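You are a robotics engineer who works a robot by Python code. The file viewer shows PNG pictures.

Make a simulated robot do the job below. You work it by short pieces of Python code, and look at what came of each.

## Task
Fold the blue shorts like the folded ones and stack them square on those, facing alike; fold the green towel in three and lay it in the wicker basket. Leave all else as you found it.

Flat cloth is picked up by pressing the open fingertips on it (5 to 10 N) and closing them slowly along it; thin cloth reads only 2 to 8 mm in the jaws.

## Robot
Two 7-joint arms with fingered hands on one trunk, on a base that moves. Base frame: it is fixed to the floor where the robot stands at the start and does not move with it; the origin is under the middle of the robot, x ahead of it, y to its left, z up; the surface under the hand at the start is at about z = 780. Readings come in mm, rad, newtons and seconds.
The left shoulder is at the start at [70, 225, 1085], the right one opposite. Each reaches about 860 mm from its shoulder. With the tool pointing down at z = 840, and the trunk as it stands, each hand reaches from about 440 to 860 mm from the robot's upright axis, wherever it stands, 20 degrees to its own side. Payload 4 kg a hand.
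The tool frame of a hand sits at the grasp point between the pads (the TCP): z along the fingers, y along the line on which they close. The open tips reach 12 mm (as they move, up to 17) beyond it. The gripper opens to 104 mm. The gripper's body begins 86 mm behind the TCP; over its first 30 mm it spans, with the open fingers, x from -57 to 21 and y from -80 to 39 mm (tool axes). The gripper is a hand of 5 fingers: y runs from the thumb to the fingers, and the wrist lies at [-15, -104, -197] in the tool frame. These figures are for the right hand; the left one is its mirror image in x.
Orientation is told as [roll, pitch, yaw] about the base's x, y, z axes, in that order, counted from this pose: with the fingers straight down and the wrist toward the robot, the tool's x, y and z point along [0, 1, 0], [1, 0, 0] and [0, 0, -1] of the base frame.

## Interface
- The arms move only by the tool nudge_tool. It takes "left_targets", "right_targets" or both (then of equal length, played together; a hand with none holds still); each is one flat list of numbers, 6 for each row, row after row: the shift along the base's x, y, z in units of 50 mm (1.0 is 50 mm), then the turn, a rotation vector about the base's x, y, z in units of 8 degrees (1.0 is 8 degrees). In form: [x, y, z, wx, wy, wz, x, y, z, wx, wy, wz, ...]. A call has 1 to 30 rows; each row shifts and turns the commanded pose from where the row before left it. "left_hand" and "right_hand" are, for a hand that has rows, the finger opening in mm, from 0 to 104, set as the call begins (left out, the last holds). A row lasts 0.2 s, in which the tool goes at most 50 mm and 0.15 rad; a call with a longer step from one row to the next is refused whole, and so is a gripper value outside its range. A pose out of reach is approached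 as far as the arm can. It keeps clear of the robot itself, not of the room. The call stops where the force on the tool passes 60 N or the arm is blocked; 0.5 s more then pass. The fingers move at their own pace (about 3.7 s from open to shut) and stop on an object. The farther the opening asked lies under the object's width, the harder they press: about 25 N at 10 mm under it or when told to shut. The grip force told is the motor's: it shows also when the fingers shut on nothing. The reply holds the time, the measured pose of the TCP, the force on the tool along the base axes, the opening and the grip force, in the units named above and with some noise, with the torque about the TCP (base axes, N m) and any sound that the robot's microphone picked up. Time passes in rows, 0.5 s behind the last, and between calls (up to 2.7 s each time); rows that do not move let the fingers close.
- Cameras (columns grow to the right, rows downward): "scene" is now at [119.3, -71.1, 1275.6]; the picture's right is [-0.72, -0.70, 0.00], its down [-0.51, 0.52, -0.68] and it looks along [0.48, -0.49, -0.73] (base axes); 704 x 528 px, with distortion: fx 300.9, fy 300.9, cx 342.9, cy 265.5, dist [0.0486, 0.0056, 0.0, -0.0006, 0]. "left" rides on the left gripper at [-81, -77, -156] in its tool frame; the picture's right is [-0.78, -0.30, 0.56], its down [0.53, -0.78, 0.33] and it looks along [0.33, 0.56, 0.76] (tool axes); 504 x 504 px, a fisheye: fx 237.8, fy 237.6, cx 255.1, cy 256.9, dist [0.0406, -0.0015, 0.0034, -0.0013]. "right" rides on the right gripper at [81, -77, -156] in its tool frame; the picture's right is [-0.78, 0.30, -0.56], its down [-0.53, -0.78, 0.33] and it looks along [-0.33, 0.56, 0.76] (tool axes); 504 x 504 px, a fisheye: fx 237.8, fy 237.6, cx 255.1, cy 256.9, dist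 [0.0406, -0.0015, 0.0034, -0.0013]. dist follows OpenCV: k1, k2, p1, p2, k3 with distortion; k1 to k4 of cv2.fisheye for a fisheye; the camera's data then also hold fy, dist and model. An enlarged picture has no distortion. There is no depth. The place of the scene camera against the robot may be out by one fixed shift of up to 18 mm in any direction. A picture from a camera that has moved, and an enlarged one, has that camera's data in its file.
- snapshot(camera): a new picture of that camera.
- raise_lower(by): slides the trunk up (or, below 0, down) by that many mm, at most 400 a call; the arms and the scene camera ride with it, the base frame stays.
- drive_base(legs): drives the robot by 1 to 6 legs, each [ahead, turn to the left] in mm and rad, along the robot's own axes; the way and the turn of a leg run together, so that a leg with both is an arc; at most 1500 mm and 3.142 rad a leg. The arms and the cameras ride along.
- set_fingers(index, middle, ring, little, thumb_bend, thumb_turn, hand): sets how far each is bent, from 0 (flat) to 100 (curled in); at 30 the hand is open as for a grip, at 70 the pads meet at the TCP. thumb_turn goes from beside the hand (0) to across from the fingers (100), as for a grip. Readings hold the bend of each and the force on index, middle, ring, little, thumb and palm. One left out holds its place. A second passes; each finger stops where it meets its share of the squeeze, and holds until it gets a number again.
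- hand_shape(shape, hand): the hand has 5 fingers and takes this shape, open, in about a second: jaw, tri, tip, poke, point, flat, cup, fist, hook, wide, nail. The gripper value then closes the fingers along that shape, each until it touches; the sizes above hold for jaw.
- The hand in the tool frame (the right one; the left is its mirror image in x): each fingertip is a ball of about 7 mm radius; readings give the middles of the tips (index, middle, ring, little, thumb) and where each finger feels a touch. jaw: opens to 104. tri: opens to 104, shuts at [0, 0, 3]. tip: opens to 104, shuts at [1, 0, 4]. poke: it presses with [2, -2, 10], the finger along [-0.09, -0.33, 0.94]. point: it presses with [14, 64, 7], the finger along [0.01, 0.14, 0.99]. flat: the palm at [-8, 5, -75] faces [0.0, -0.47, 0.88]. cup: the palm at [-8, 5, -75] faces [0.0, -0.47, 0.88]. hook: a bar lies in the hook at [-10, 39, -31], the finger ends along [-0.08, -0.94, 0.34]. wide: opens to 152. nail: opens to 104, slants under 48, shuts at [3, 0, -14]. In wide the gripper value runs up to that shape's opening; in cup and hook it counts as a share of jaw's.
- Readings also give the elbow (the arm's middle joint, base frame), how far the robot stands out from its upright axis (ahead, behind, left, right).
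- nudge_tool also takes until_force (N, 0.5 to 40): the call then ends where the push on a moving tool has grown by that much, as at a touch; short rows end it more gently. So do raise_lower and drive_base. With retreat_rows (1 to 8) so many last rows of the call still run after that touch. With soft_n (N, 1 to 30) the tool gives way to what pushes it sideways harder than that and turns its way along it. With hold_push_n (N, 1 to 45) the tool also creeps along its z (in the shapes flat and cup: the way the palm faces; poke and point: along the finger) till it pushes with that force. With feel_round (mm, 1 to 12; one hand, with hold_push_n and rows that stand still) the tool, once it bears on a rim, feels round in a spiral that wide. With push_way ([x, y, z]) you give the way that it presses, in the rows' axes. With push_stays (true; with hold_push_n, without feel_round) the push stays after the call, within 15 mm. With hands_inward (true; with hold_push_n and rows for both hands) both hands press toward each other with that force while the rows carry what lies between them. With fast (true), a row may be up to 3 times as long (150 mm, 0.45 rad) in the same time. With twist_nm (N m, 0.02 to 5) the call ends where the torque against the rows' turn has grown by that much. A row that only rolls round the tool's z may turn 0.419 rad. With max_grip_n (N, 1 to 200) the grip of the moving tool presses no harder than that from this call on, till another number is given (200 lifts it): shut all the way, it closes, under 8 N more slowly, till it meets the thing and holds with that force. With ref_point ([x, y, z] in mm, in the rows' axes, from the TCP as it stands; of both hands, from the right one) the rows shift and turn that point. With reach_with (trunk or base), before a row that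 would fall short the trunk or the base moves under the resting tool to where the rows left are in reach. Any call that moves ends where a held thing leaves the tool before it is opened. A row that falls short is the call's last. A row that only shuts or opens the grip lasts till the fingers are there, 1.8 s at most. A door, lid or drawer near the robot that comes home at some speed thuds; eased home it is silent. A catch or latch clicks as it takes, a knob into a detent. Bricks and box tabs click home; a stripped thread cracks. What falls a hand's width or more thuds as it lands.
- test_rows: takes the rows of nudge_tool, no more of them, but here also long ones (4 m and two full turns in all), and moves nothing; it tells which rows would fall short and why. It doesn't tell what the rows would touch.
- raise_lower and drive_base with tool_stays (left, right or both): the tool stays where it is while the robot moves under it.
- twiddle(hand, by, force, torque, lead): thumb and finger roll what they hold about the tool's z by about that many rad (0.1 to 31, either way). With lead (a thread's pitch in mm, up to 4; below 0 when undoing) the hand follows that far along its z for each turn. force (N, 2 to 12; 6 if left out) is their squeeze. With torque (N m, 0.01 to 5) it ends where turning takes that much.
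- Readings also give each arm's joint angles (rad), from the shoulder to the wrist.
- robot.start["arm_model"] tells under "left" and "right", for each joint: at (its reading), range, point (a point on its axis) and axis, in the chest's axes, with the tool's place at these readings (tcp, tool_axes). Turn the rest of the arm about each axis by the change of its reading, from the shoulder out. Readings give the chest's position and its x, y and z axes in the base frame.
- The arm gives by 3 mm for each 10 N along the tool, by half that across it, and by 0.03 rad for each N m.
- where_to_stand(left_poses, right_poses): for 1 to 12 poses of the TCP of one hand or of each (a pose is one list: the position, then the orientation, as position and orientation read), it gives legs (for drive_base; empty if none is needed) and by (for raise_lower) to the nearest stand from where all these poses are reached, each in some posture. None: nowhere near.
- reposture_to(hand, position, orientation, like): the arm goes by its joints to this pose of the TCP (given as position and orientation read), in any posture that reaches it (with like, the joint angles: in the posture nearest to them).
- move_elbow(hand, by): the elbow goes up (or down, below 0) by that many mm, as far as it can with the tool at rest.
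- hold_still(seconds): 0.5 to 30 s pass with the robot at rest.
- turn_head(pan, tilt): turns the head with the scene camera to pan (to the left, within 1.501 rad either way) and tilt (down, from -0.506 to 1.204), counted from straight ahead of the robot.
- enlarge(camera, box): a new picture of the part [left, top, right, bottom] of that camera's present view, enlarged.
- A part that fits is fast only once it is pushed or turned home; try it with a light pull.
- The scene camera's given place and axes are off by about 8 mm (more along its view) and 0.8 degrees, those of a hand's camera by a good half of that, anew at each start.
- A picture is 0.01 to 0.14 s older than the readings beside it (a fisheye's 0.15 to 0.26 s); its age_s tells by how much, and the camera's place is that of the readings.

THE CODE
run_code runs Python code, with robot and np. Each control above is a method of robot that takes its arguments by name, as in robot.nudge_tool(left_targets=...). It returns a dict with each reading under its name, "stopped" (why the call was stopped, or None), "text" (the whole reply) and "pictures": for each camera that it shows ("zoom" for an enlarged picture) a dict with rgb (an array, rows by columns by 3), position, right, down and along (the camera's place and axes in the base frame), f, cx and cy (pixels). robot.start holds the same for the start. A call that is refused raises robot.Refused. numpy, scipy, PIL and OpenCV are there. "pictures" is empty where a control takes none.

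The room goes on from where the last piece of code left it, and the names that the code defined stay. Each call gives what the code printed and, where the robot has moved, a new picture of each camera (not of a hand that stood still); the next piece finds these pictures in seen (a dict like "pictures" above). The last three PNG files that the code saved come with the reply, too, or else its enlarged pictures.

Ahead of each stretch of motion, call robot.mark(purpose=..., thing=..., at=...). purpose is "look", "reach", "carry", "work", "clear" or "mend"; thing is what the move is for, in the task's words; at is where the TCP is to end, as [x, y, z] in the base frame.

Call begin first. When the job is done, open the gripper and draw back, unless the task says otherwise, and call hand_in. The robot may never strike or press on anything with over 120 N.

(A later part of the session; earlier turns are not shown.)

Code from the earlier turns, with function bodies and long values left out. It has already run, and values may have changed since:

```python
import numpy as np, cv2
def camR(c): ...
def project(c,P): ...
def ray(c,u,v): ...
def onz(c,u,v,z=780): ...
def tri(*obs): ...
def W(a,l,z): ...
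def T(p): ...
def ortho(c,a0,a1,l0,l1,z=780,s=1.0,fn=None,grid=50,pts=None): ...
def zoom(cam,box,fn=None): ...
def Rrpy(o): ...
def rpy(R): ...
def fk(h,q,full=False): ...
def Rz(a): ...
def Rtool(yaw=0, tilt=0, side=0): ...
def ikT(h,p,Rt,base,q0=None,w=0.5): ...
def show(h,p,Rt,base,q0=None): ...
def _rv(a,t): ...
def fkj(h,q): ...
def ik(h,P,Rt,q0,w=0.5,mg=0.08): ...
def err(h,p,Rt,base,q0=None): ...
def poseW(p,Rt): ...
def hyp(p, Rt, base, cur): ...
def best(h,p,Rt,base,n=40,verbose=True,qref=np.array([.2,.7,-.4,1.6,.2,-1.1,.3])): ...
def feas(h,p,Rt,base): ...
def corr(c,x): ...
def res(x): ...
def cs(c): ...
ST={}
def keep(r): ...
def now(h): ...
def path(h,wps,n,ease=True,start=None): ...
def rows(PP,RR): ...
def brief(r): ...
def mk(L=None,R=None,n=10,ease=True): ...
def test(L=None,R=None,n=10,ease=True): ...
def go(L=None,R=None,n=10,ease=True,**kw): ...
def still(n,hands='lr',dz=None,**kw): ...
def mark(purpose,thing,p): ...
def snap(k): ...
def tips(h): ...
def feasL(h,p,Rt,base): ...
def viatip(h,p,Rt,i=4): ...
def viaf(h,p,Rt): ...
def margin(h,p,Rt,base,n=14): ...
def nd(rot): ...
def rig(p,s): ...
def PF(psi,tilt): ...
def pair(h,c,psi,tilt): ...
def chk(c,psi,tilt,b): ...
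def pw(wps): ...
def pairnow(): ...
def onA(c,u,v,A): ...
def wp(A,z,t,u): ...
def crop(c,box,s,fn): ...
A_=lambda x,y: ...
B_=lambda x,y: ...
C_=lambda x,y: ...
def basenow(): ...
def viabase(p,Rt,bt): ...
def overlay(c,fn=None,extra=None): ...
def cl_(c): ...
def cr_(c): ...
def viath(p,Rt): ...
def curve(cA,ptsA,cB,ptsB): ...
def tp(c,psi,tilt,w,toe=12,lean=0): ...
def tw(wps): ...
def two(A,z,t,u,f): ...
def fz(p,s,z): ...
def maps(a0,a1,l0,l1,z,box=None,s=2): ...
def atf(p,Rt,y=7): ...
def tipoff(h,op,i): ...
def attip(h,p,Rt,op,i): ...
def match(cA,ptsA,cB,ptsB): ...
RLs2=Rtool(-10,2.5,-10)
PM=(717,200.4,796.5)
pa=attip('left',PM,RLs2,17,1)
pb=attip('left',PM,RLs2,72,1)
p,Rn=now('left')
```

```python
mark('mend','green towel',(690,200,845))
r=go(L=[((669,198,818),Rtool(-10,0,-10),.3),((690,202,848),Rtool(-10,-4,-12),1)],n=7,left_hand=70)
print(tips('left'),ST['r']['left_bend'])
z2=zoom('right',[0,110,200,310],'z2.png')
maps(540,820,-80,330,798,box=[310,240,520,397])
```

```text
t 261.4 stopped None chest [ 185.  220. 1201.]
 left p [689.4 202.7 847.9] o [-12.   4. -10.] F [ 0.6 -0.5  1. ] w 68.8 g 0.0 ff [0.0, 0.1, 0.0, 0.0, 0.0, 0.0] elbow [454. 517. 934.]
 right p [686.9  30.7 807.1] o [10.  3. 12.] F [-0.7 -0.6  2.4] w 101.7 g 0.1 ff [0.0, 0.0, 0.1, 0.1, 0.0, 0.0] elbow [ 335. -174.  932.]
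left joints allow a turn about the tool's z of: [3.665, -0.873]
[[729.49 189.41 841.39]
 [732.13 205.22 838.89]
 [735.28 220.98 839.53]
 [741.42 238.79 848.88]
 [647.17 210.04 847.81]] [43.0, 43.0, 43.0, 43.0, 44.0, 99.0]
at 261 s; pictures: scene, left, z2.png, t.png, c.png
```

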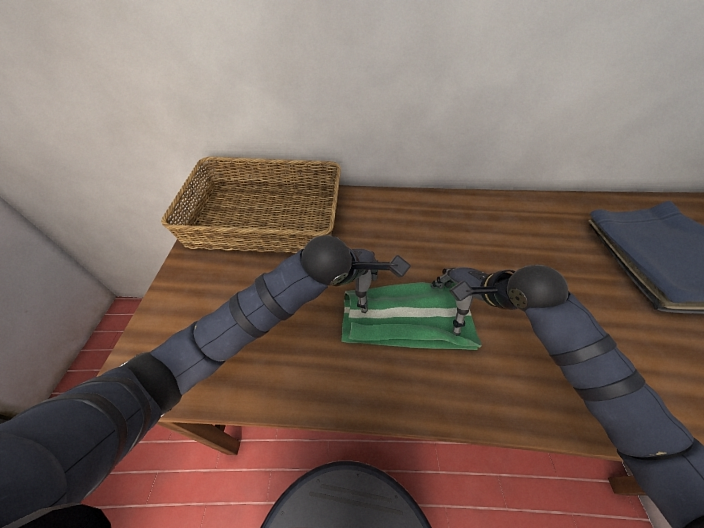

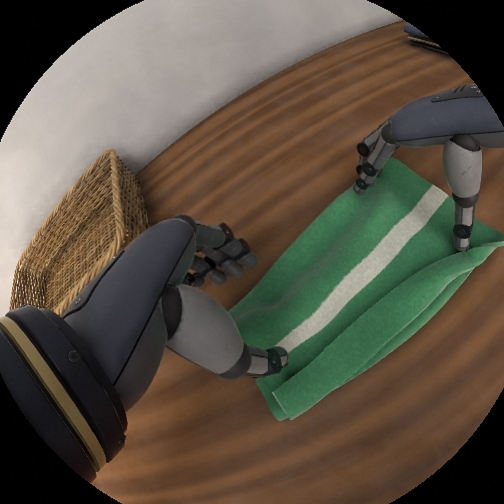

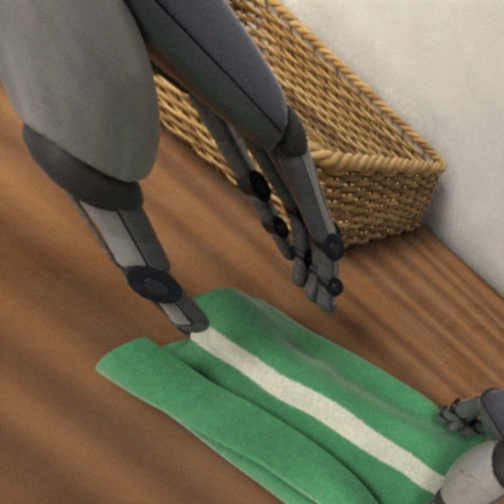

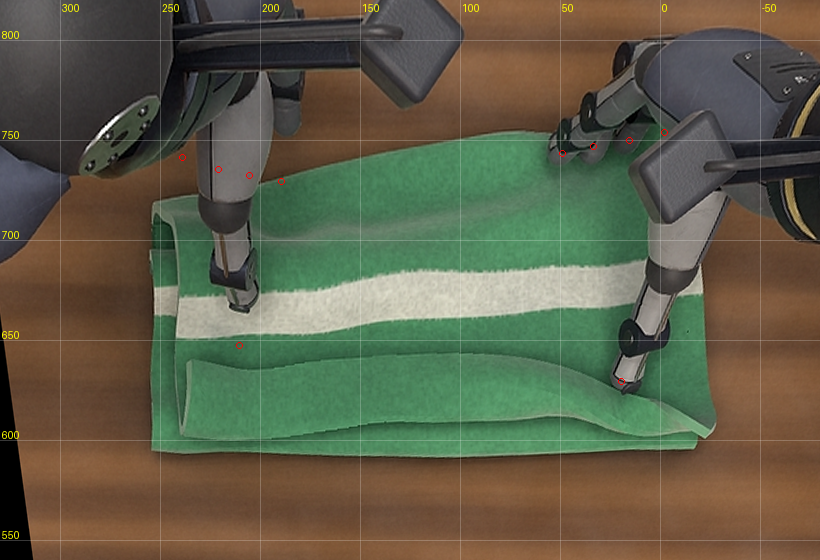

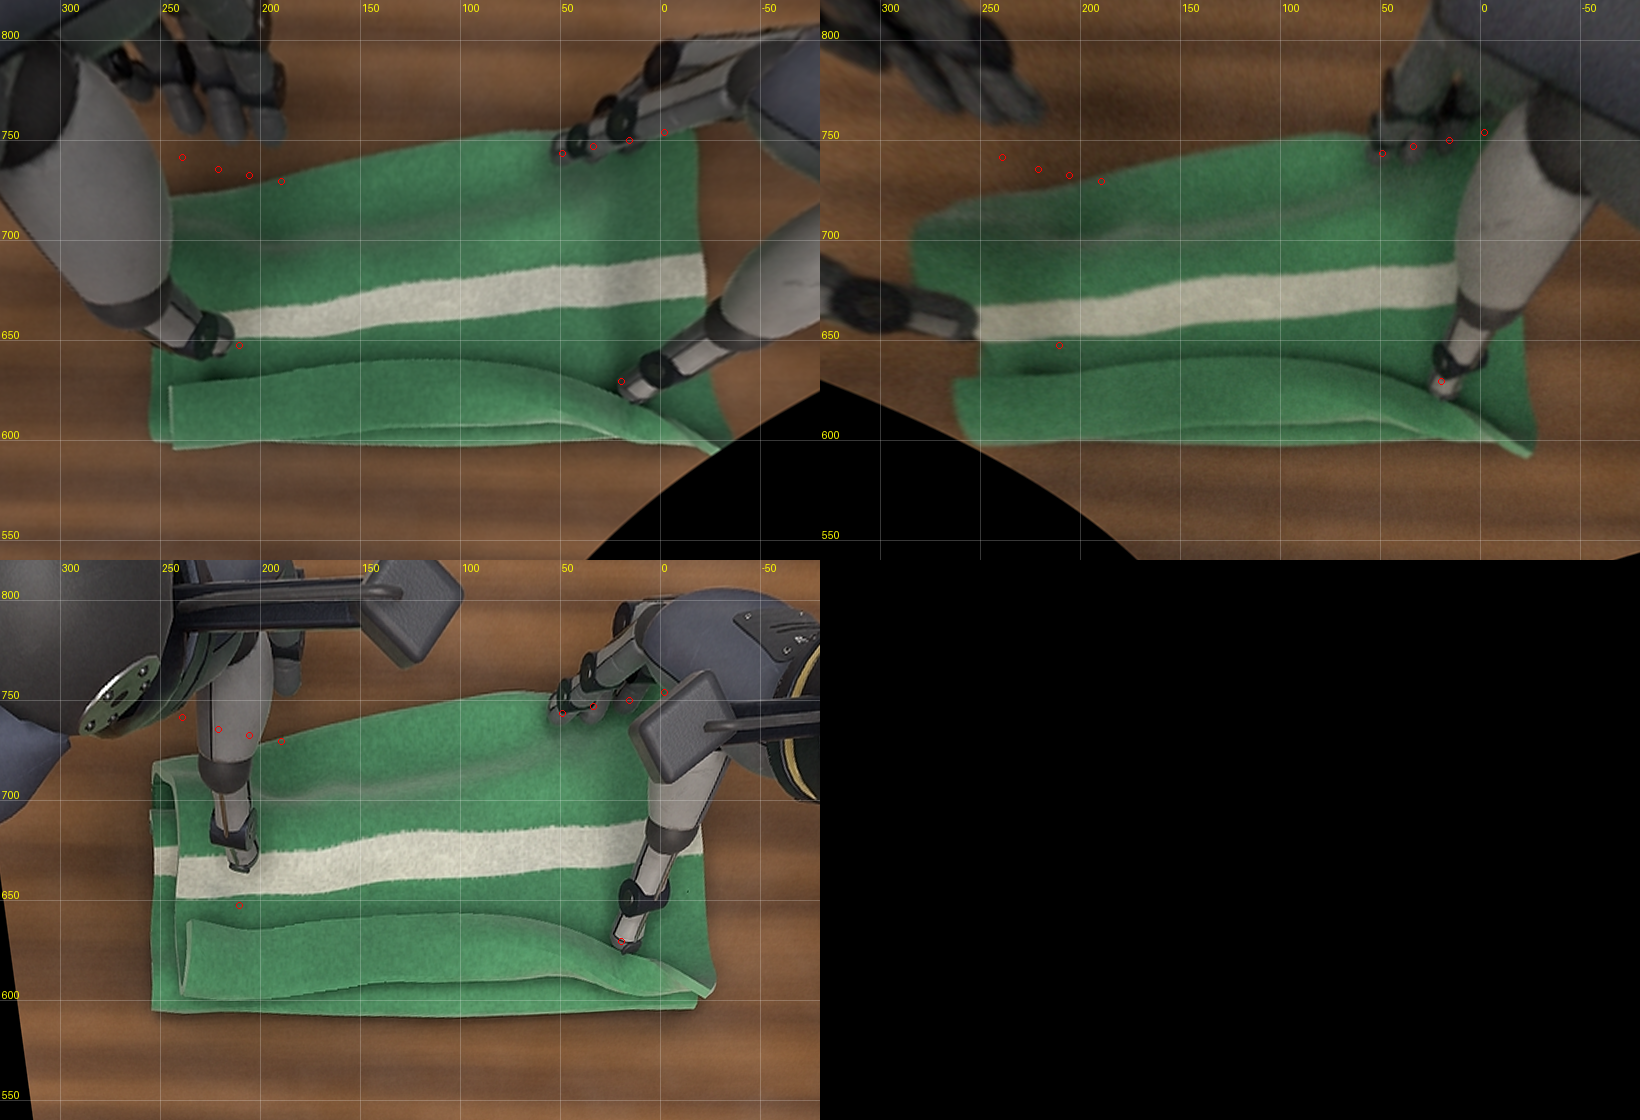

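```python
z3=zoom('scene',[315,275,405,355],'z3.png')
z1=zoom('left',[200,280,350,430],'z1.png')
z2=zoom('right',[30,170,130,270],'z2.png')
```

```text
at 261 s; pictures: z3.png, z1.png, z2.png
```

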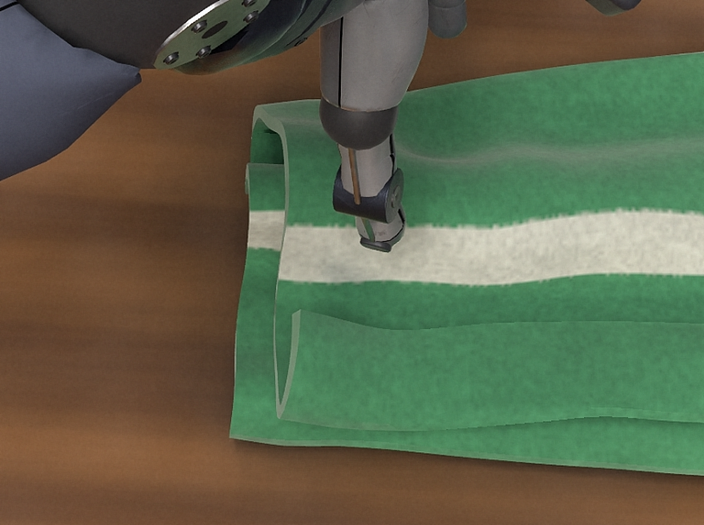

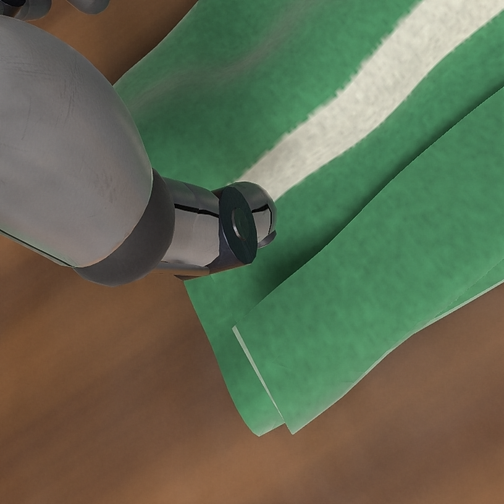

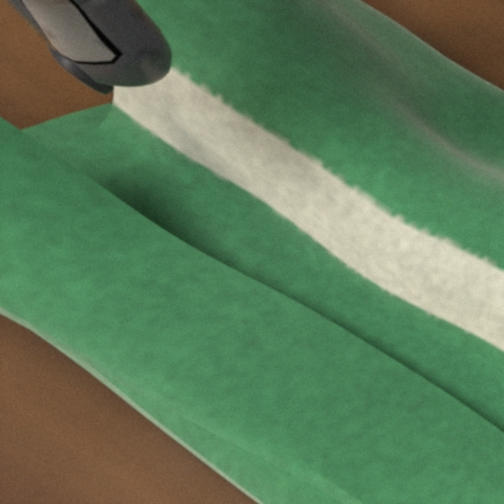

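```python
R1=Rtool(-10,-11,-8)
wp=[(attip('left',(700,207,843),R1,95,1),R1,.4),(attip('left',(712,208,819),R1,104,1),R1,.7),(attip('left',(732,208,808.5),R1,104,1),R1,1)]
print([np.round(np.array(wp[-1][0])+R1@tipoff('left',104,i)) for i in range(5)])
mark('mend','green towel',wp[-1][0])
r=go(L=wp,n=12,left_hand=104)
print(tips('left'),ST['r']['left_bend'])
z3=zoom('scene',[315,265,425,360],'z3.png')
maps(540,820,-80,330,798,box=[310,240,520,397])
```

```text
[array([730., 191., 812.]), array([732., 208., 808.]), array([736., 225., 810.]), array([740., 242., 827.]), array([616., 218., 835.])]
t 264.3 stopped None chest [ 185.  220. 1201.]
 left p [674.5 207.6 825.1] o [ -8.  11. -10.] F [ 0.5 -0.   0.7] w 103.5 g 0.1 ff [0.0, 0.0, 0.1, 0.0, 0.1, 0.0] elbow [457. 507. 933.]
 right p [686.9  30.7 806.9] o [10.  3. 12.] F [-0.8 -0.3  2. ] w 100.7 g 0.1 ff [0.0, 0.1, 0.1, 0.1, 0.1, 0.1] elbow [ 335. -174.  932.]
left joints allow a turn about the tool's z of: [3.665, -0.698]
[[729.22 190.81 811.17]
 [731.75 207.69 808.35]
 [736.96 224.05 809.62]
 [739.03 242.78 826.35]
 [617.08 217.97 834.56]] [30.0, 30.0, 30.0, 31.0, 30.0, 97.0]
at 264 s; pictures: scene, left, z3.png, t.png, c.png
```

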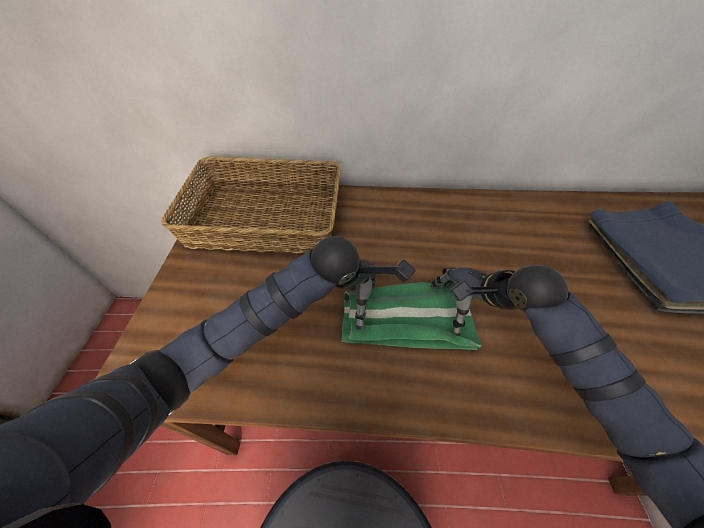

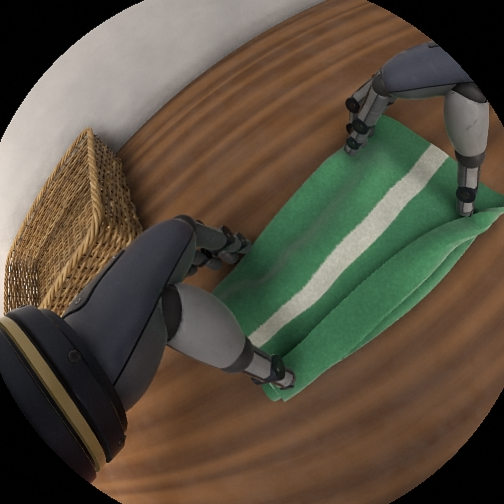

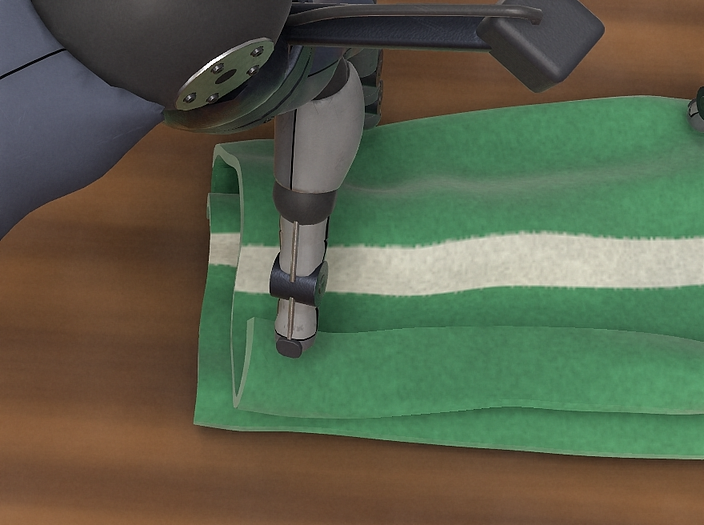

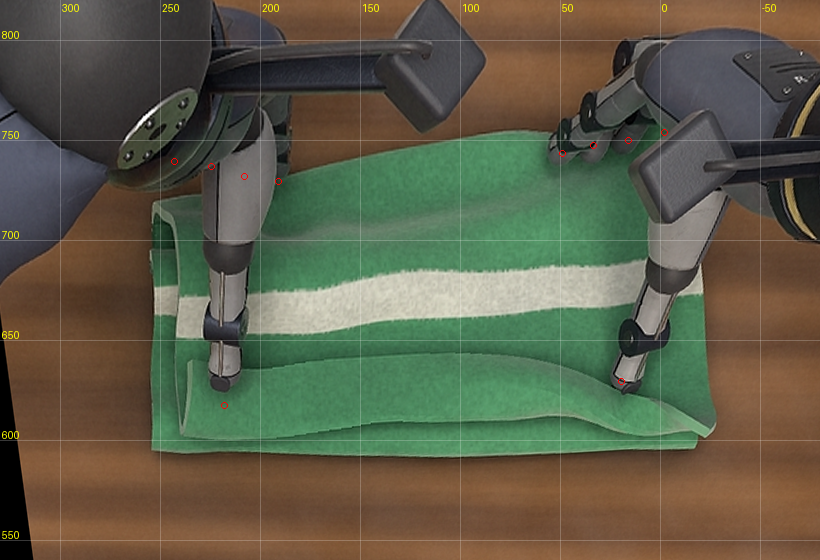

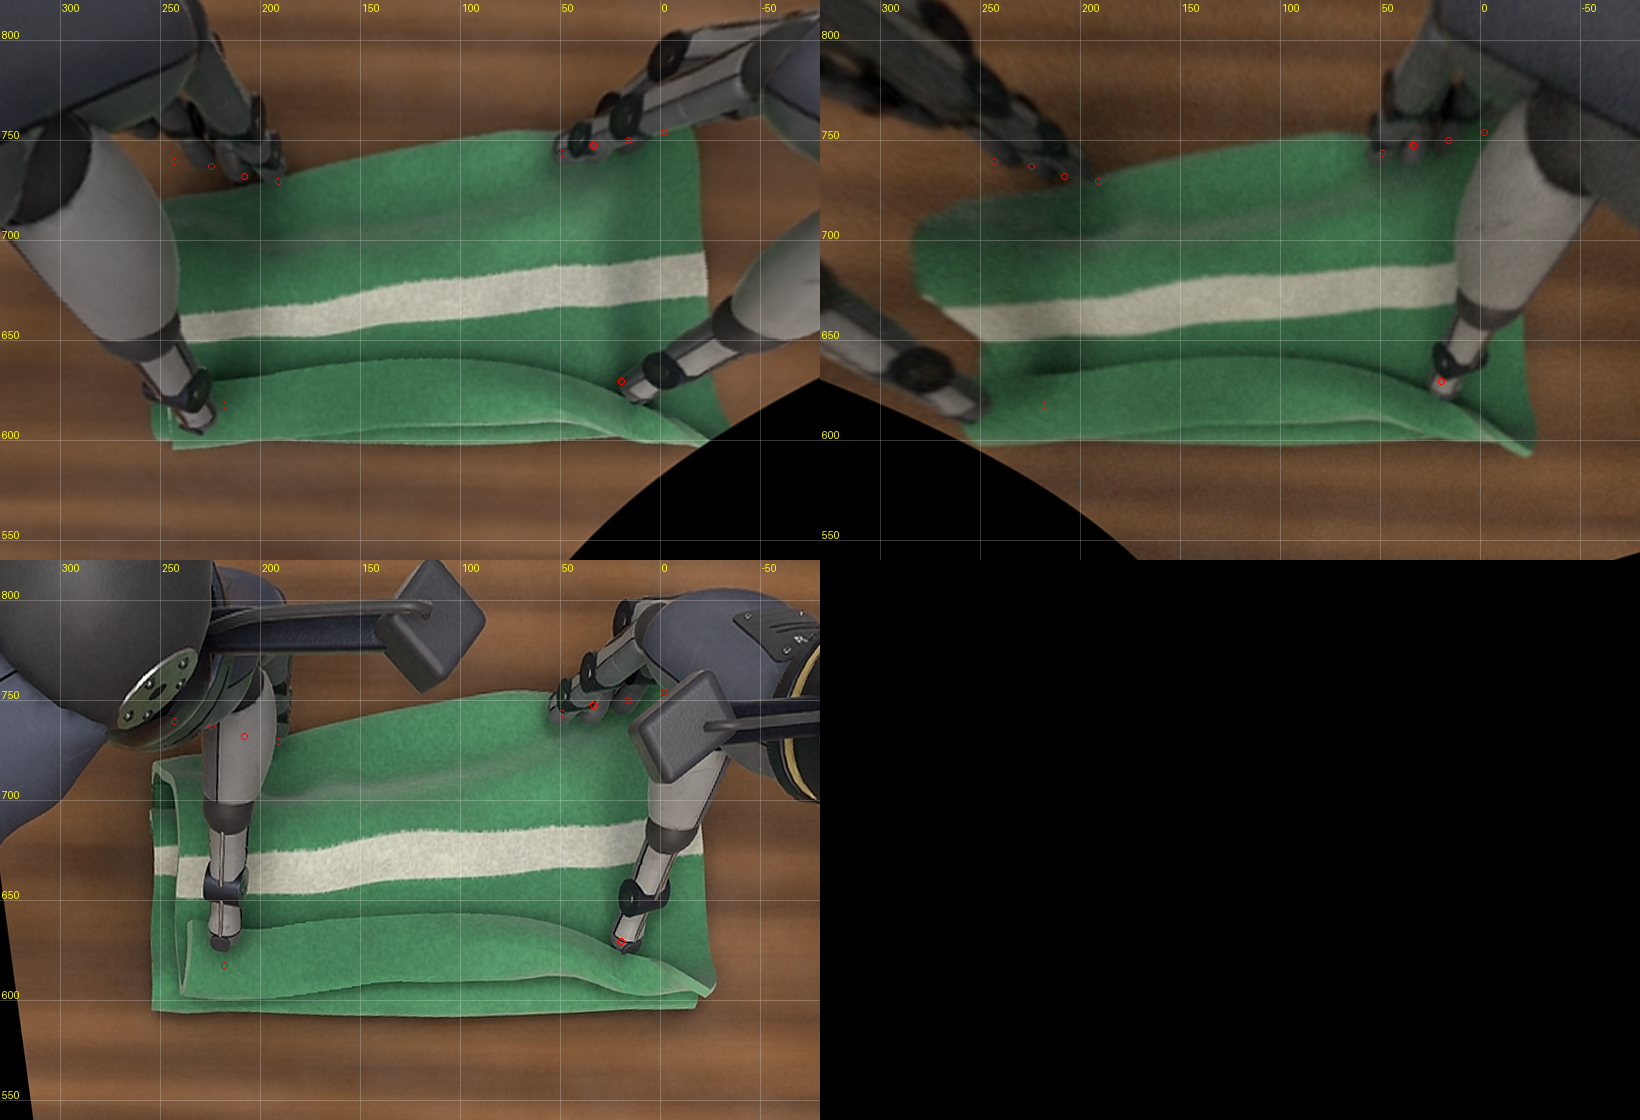

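```python
Ra_=Rtool(-10,-4,-14); Rb_=Rtool(-10,7,-20); Rc2=Rtool(-10,10,-20); Rd_=Rtool(-10,17,-20)
wp=[(attip('left',(648,190,838),Ra_,104,4),Ra_,.2),(attip('left',(656,178,815),Rb_,104,4),Rb_,.36),(attip('left',(650,177,804),Rb_,104,4),Rb_,.48),(attip('left',(615,178,804),Rc2,104,4),Rc2,.72),(attip('left',(580,180,804),Rd_,104,4),Rd_,1)]
for p,Rt,u in wp: print([np.round(np.array(p)+Rt@tipoff('left',104,i)) for i in (0,2,3,4)],'cam',np.round(np.array(p)+Rt@[-81,-77,-156]))
print(robot.test_rows(**mk(wp,None,20))['text'])
```

```text
[array([764., 163., 830.]), array([770., 197., 825.]), array([772., 216., 840.]), array([648., 190., 838.])] cam [ 636.  151. 1012.]
[array([771., 152., 831.]), array([779., 184., 822.]), array([778., 205., 834.]), array([656., 178., 815.])] cam [614. 163. 988.]
[array([765., 151., 820.]), array([773., 183., 811.]), array([772., 204., 823.]), array([650., 177., 804.])] cam [608. 162. 977.]
[array([729., 152., 826.]), array([737., 184., 817.]), array([736., 205., 829.]), array([615., 178., 804.])] cam [565. 164. 975.]
[array([691., 154., 840.]), array([700., 186., 832.]), array([697., 208., 843.]), array([580., 180., 804.])] cam [509. 170. 968.]
every row is in reach
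left fingertips at the last pose, as now bent (base frame): [[566.0, -425.0, 839.0], [580.0, -419.0, 833.0], [596.0, -411.0, 831.0], [610.0, -394.0, 842.0], [514.0, -325.0, 804.0]]
at 264 s; pictures: scene
```

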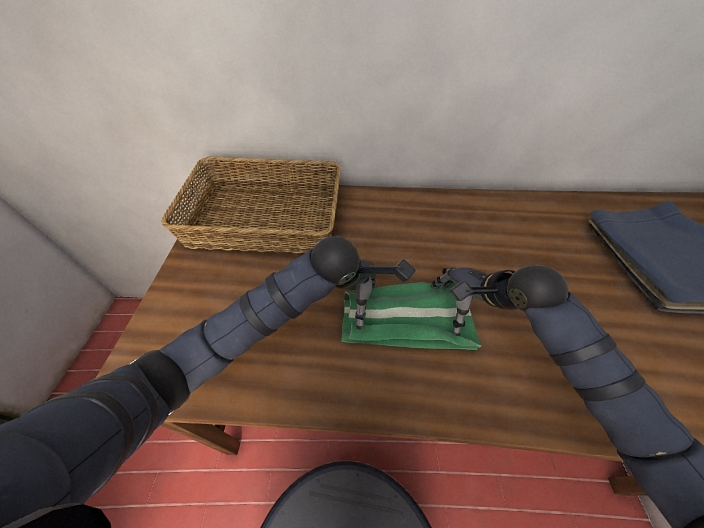

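```python
mark('mend','green towel',wp[-1][0])
w1=[(p,Rt,u/.72) for p,Rt,u in wp[:4]]
r=go(L=w1,n=15)
print(tips('left'))
z3=zoom('scene',[315,265,495,400],'z3.png')
maps(540,820,-80,330,798,box=[310,240,520,397])
```

```text
t 267.8 stopped None chest [ 185.  220. 1200.]
 left p [673.  168.6 815.6] o [-20. -10. -10.] F [ 0.7 -1.2  1.2] w 103.5 g 0.0 ff [0.1, 0.1, 0.1, 0.1, 0.0, 0.0] elbow [390. 524. 903.]
 right p [687.   30.7 807. ] o [10.  3. 12.] F [-1.  -0.2  2.7] w 101.9 g 0.1 ff [0.1, 0.0, 0.1, 0.0, 0.1, 0.0] elbow [ 335. -174.  932.]
left joints allow a turn about the tool's z of: [1.047, -1.047]
[[728.68 151.34 824.21]
 [732.61 167.02 818.03]
 [737.79 183.37 816.57]
 [735.24 205.86 827.64]
 [615.96 178.42 803.71]]
at 268 s; pictures: scene, left, z3.png, t.png, c.png
```

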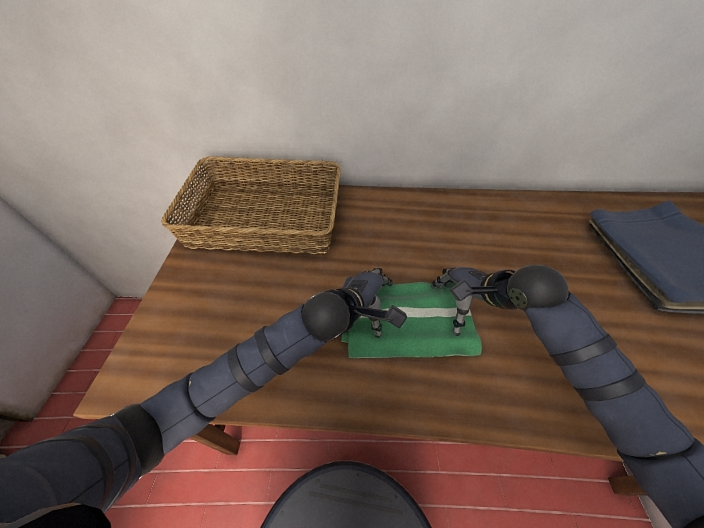

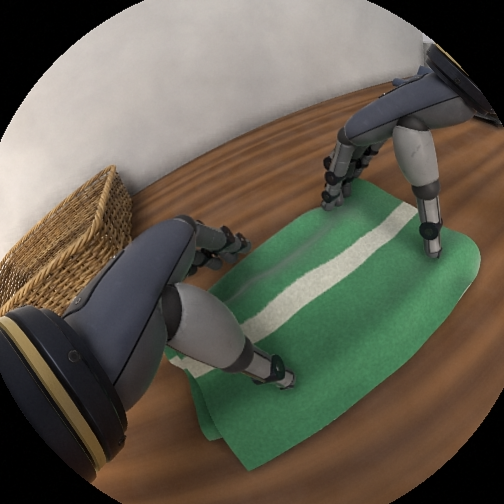

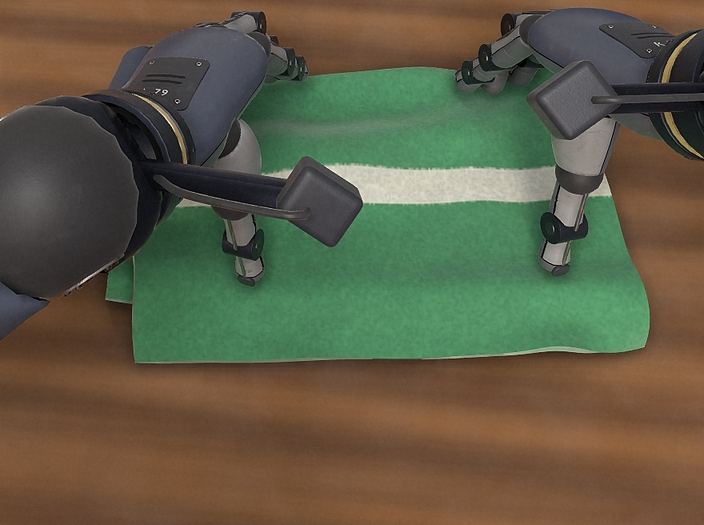

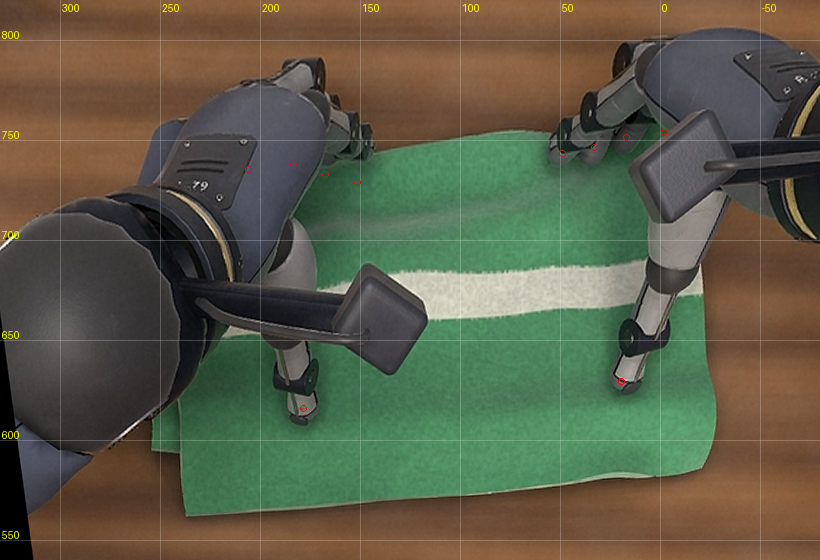

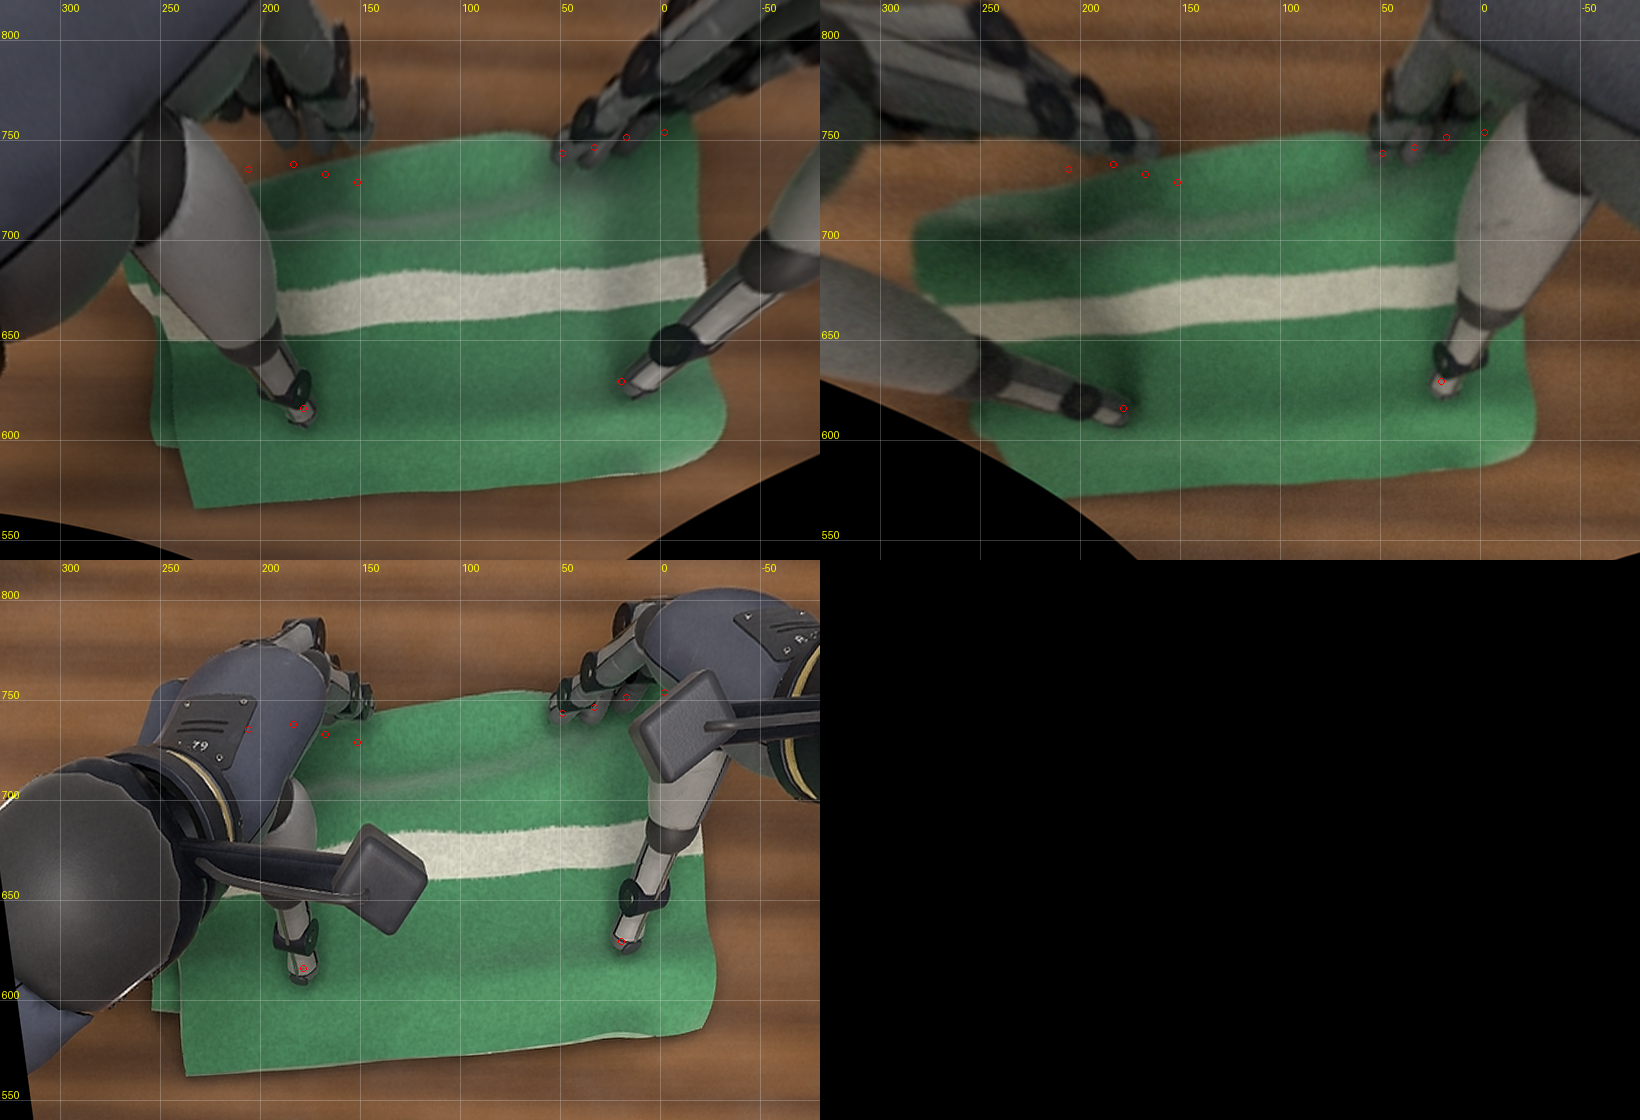

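```python
R1=Rtool(-10,-2,-14); R2=Rtool(-10,-7,-8)
wp=[(attip('left',(722,190,832),R1,104,1),R1,.22),(attip('left',(709,208,820),R2,104,1),R2,.42),(attip('left',(711,209,800),R2,104,1),R2,.64),(attip('left',(742,207,798.5),R2,104,1),R2,1)]
for p,Rt,u in wp: print([np.round(np.array(p)+Rt@tipoff('left',104,i)) for i in (0,2,3,4)])
mark('mend','green towel',wp[-1][0])
r=go(L=wp,n=15)
print(tips('left'))
z3=zoom('scene',[315,265,495,400],'z3.png')
maps(540,820,-80,330,796,box=[310,240,520,397])
```

```text
[array([719., 174., 837.]), array([726., 207., 832.]), array([727., 226., 847.]), array([603., 201., 841.])]
[array([707., 191., 823.]), array([713., 225., 821.]), array([715., 242., 838.]), array([591., 218., 838.])]
[array([709., 192., 803.]), array([715., 226., 801.]), array([717., 243., 818.]), array([593., 219., 818.])]
[array([740., 190., 802.]), array([746., 224., 800.]), array([748., 241., 817.]), array([624., 217., 816.])]
t 271.4 stopped None chest [ 185.  220. 1200.]
 left p [683.2 206.6 811. ] o [ -8.   7. -10.] F [1.6 0.1 1. ] w 103.7 g 0.0 ff [0.0, 0.0, 0.0, 0.0, 0.0, 0.0] elbow [445. 510. 926.]
 right p [687.   30.5 807. ] o [10.  3. 12.] F [-1.  -0.4  2.8] w 101.7 g 0.0 ff [0.0, 0.0, 0.0, 0.1, 0.0, 0.0] elbow [ 335. -174.  932.]
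left joints allow a turn about the tool's z of: [3.665, -0.873]
[[738.71 189.65 801.25]
 [741.46 206.5  798.4 ]
 [746.34 222.53 800.73]
 [747.48 241.8  816.44]
 [625.22 217.17 816.18]]
at 271 s; pictures: scene, left, z3.png, t.png, c.png
```

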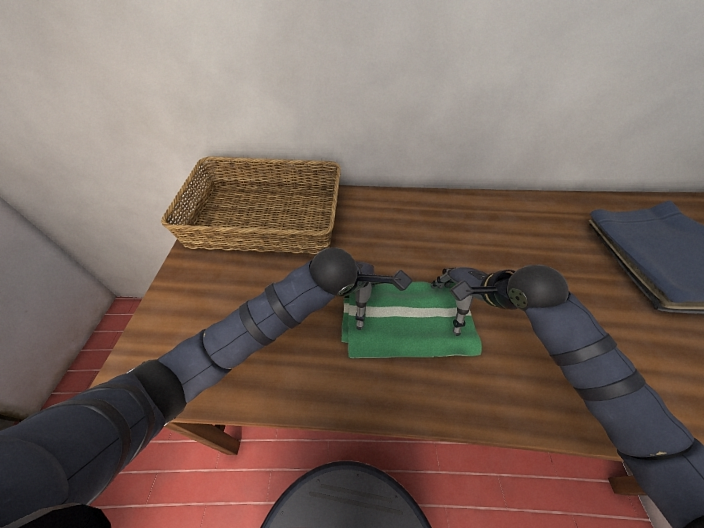

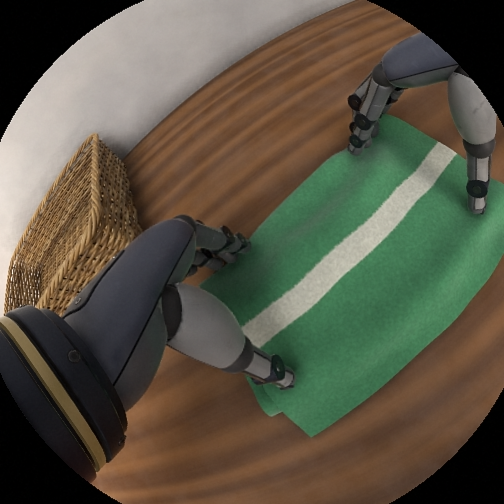

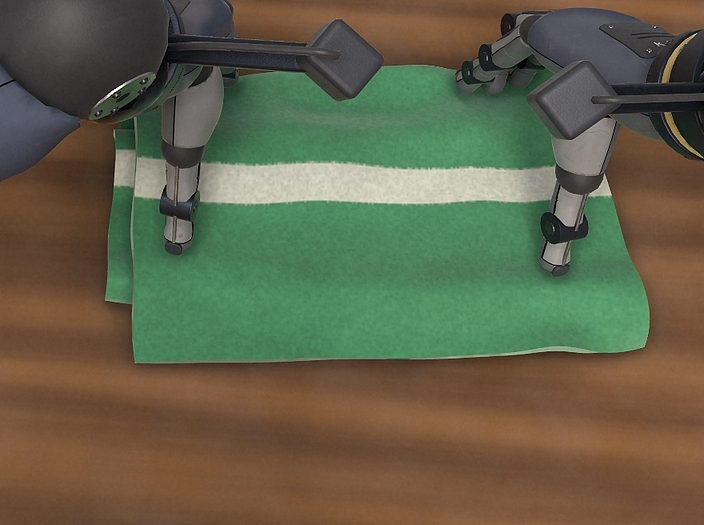

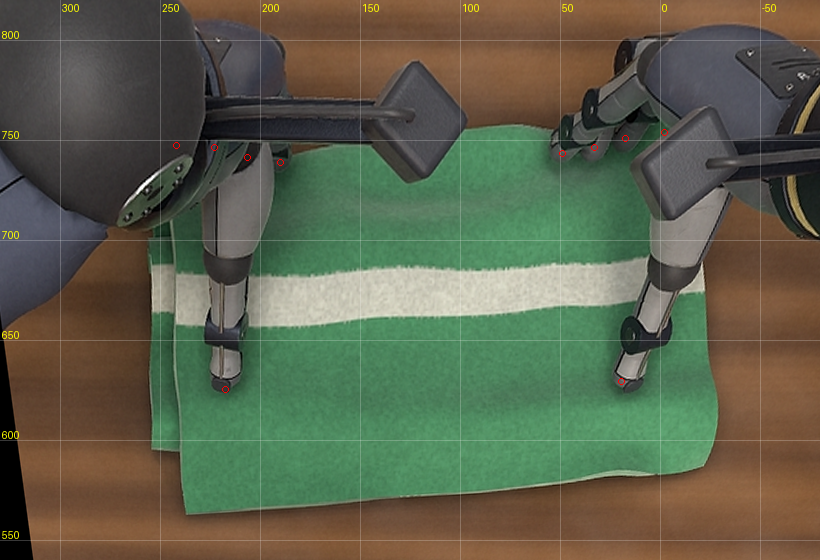

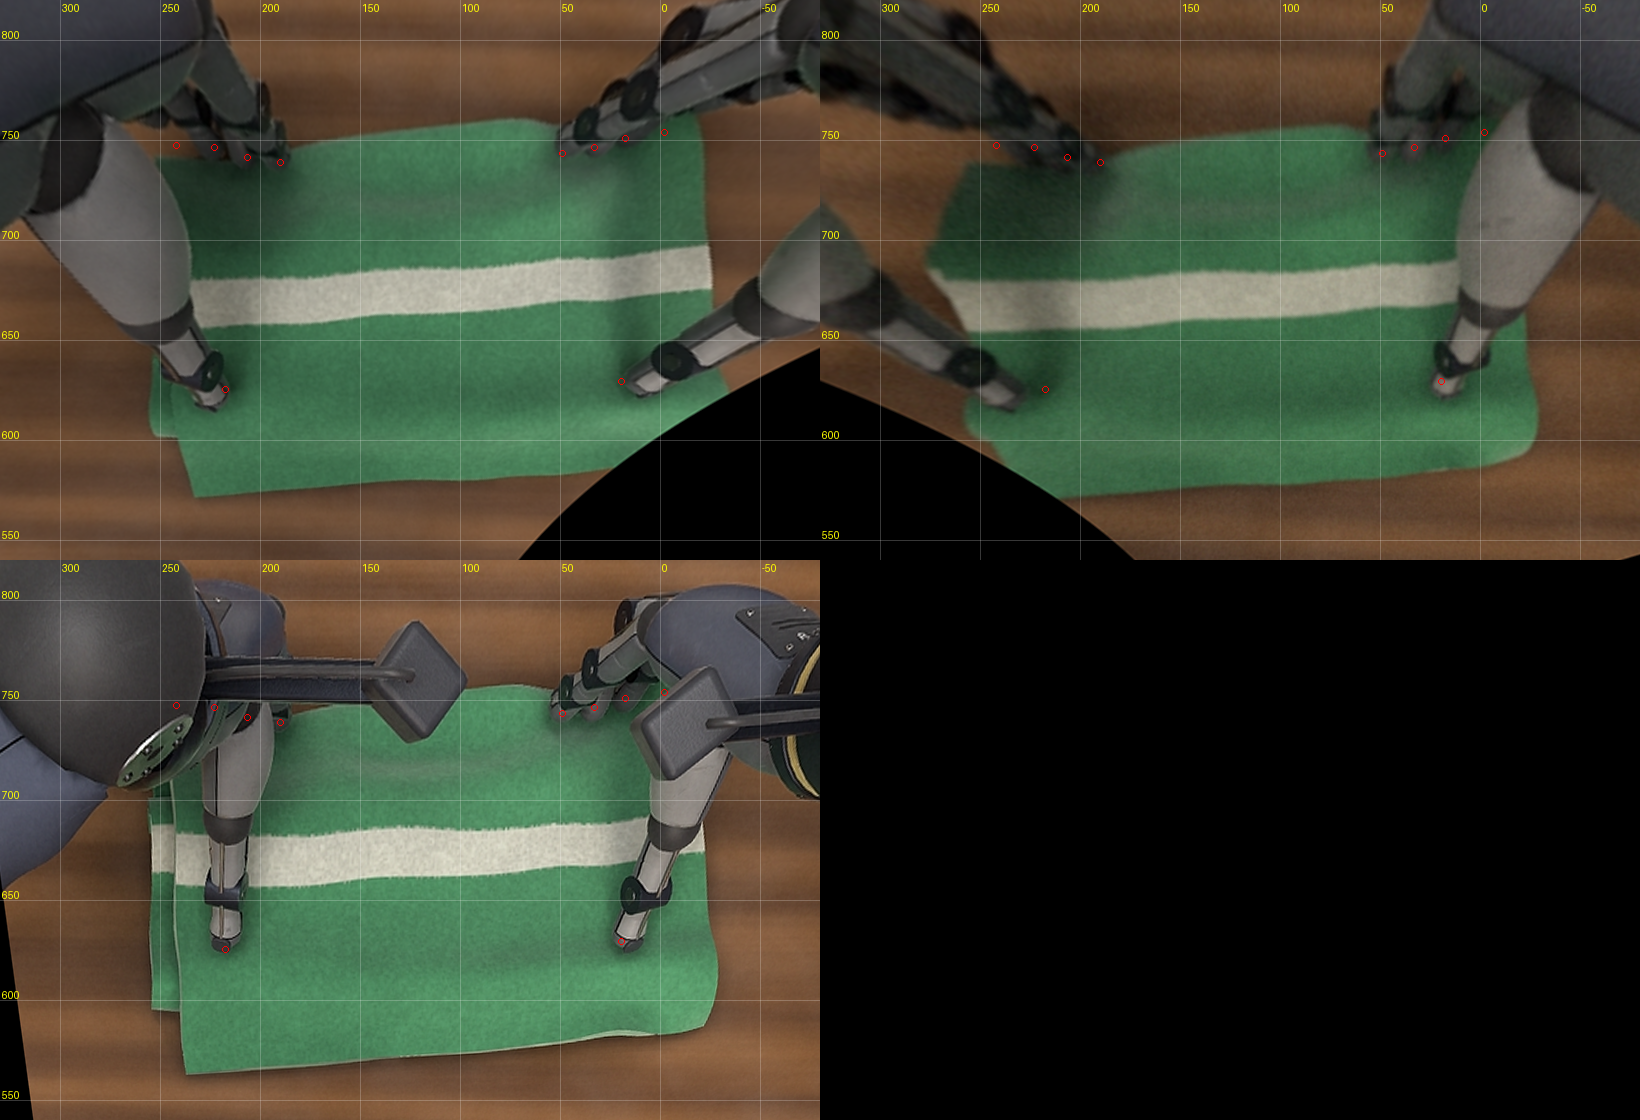

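```python
z3=zoom('scene',[325,285,385,335],'z3.png')
z1=zoom('scene',[440,275,510,365],'z1.png')
```

```text
at 271 s; pictures: z3.png, z1.png
```

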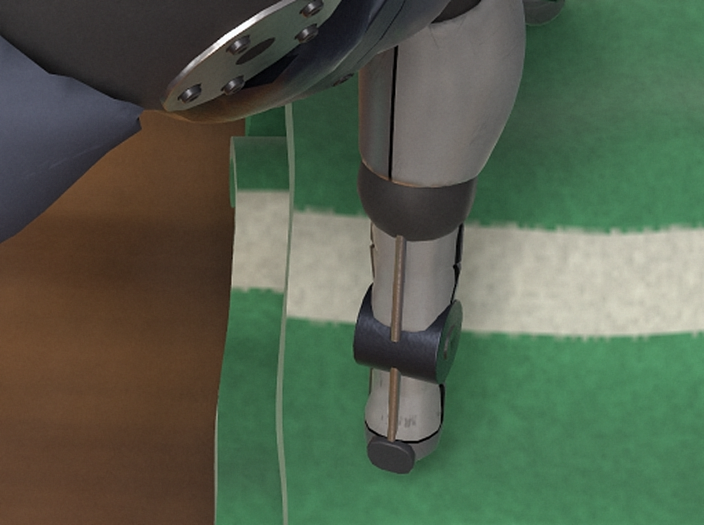

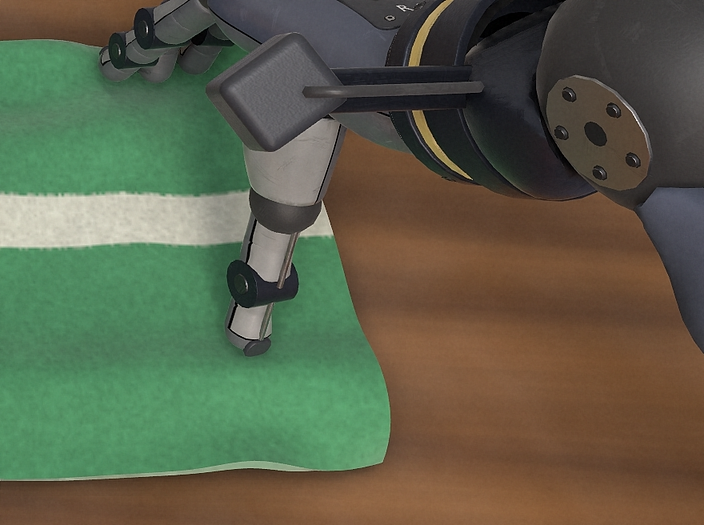

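```python
RLg=Rtool(-7,1.5,-9); RRg=Rtool(7,1.5,9)
pLg=attip('left',(606,205,806.5),RLg,68,4); pRg=attip('right',(609,29,806.5),RRg,68,4)
print(np.round(pLg),[np.round(np.array(pLg)+RLg@tipoff('left',68,i)) for i in range(5)],np.round(np.array(pLg)+RLg@[-81,-77,-156]))
print(np.round(pRg),[np.round(np.array(pRg)+RRg@tipoff('right',68,i)) for i in range(5)],np.round(np.array(pRg)+RRg@[81,-77,-156]))
Lw=[((681,206,826),Rtool(-10,-5,-8),.25),(tuple(np.array(pLg)+[3,0,17]),RLg,.72),(pLg,RLg,1)]
Rw=[((685,31,823),Rtool(11,-2,10),.25),(tuple(np.array(pRg)+[3,0,16]),RRg,.72),(pRg,RRg,1)]
mark('reach','green towel',pLg)
r=go(L=Lw,R=Rw,n=10,left_hand=68,right_hand=68)
r=still(7,dz=[-3,-3],hold_push_n=7)
print(tips('left'),tips('right'))
maps(540,820,-80,330,796,box=[310,240,520,397])
```

```text
[648. 200. 810.] [array([688., 189., 809.]), array([690., 205., 805.]), array([693., 222., 807.]), array([693., 240., 821.]), array([606., 205., 806.])] [560. 155. 975.]
[651.  34. 810.] [array([691.,  45., 809.]), array([693.,  29., 805.]), array([696.,  12., 807.]), array([696.,  -6., 821.]), array([609.,  29., 806.])] [563.  79. 975.]
t 273.9 stopped None chest [ 185.  220. 1201.]
 left p [647.8 199.9 811.5] o [-9. -2. -7.] F [0.8 0.3 2.4] w 69.7 g 0.0 ff [0.0, 0.1, 0.1, 0.0, 0.0, 0.0] elbow [407. 521. 909.]
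 right p [650.3  34.  809.5] o [ 9. -1.  7.] F [-0.5  0.   2.3] w 67.4 g 0.0 ff [0.0, 0.0, 0.0, 0.0, 0.0, 0.0] elbow [ 289. -180.  922.]
left joints allow a turn about the tool's z of: [4.189, -1.047] right joints allow a turn about the tool's z of: [1.396, -3.665]
t 275.8 stopped None chest [ 185.  220. 1201.]
 left p [648.8 200.2 806.2] o [-9. -2. -7.] F [ 2.  -0.1  6.2] w 69.0 g 0.0 ff [0.1, 0.0, 0.0, 0.1, 0.0, 0.0] elbow [404. 521. 908.]
 right p [650.4  34.  802.2] o [ 9. -2.  7.] F [-2.2 -0.5  5.5] w 67.6 g 0.0 ff [0.0, 0.1, 0.0, 0.0, 0.0, 0.0] elbow [ 287. -179.  921.]
left joints allow a turn about the tool's z of: [4.189, -1.047] right joints allow a turn about the tool's z of: [1.396, -3.665]
[[688.97 189.62 804.56]
 [691.69 204.7  802.75]
 [693.21 221.46 803.59]
 [696.49 238.86 813.98]
 [607.71 205.84 801.22]] [[690.66  45.69 800.33]
 [691.68  29.45 798.6 ]
 [695.49  12.07 799.25]
 [699.31  -4.5  809.46]
 [609.38  29.82 797.07]]
at 276 s; pictures: scene, right, left, t.png, c.png
```

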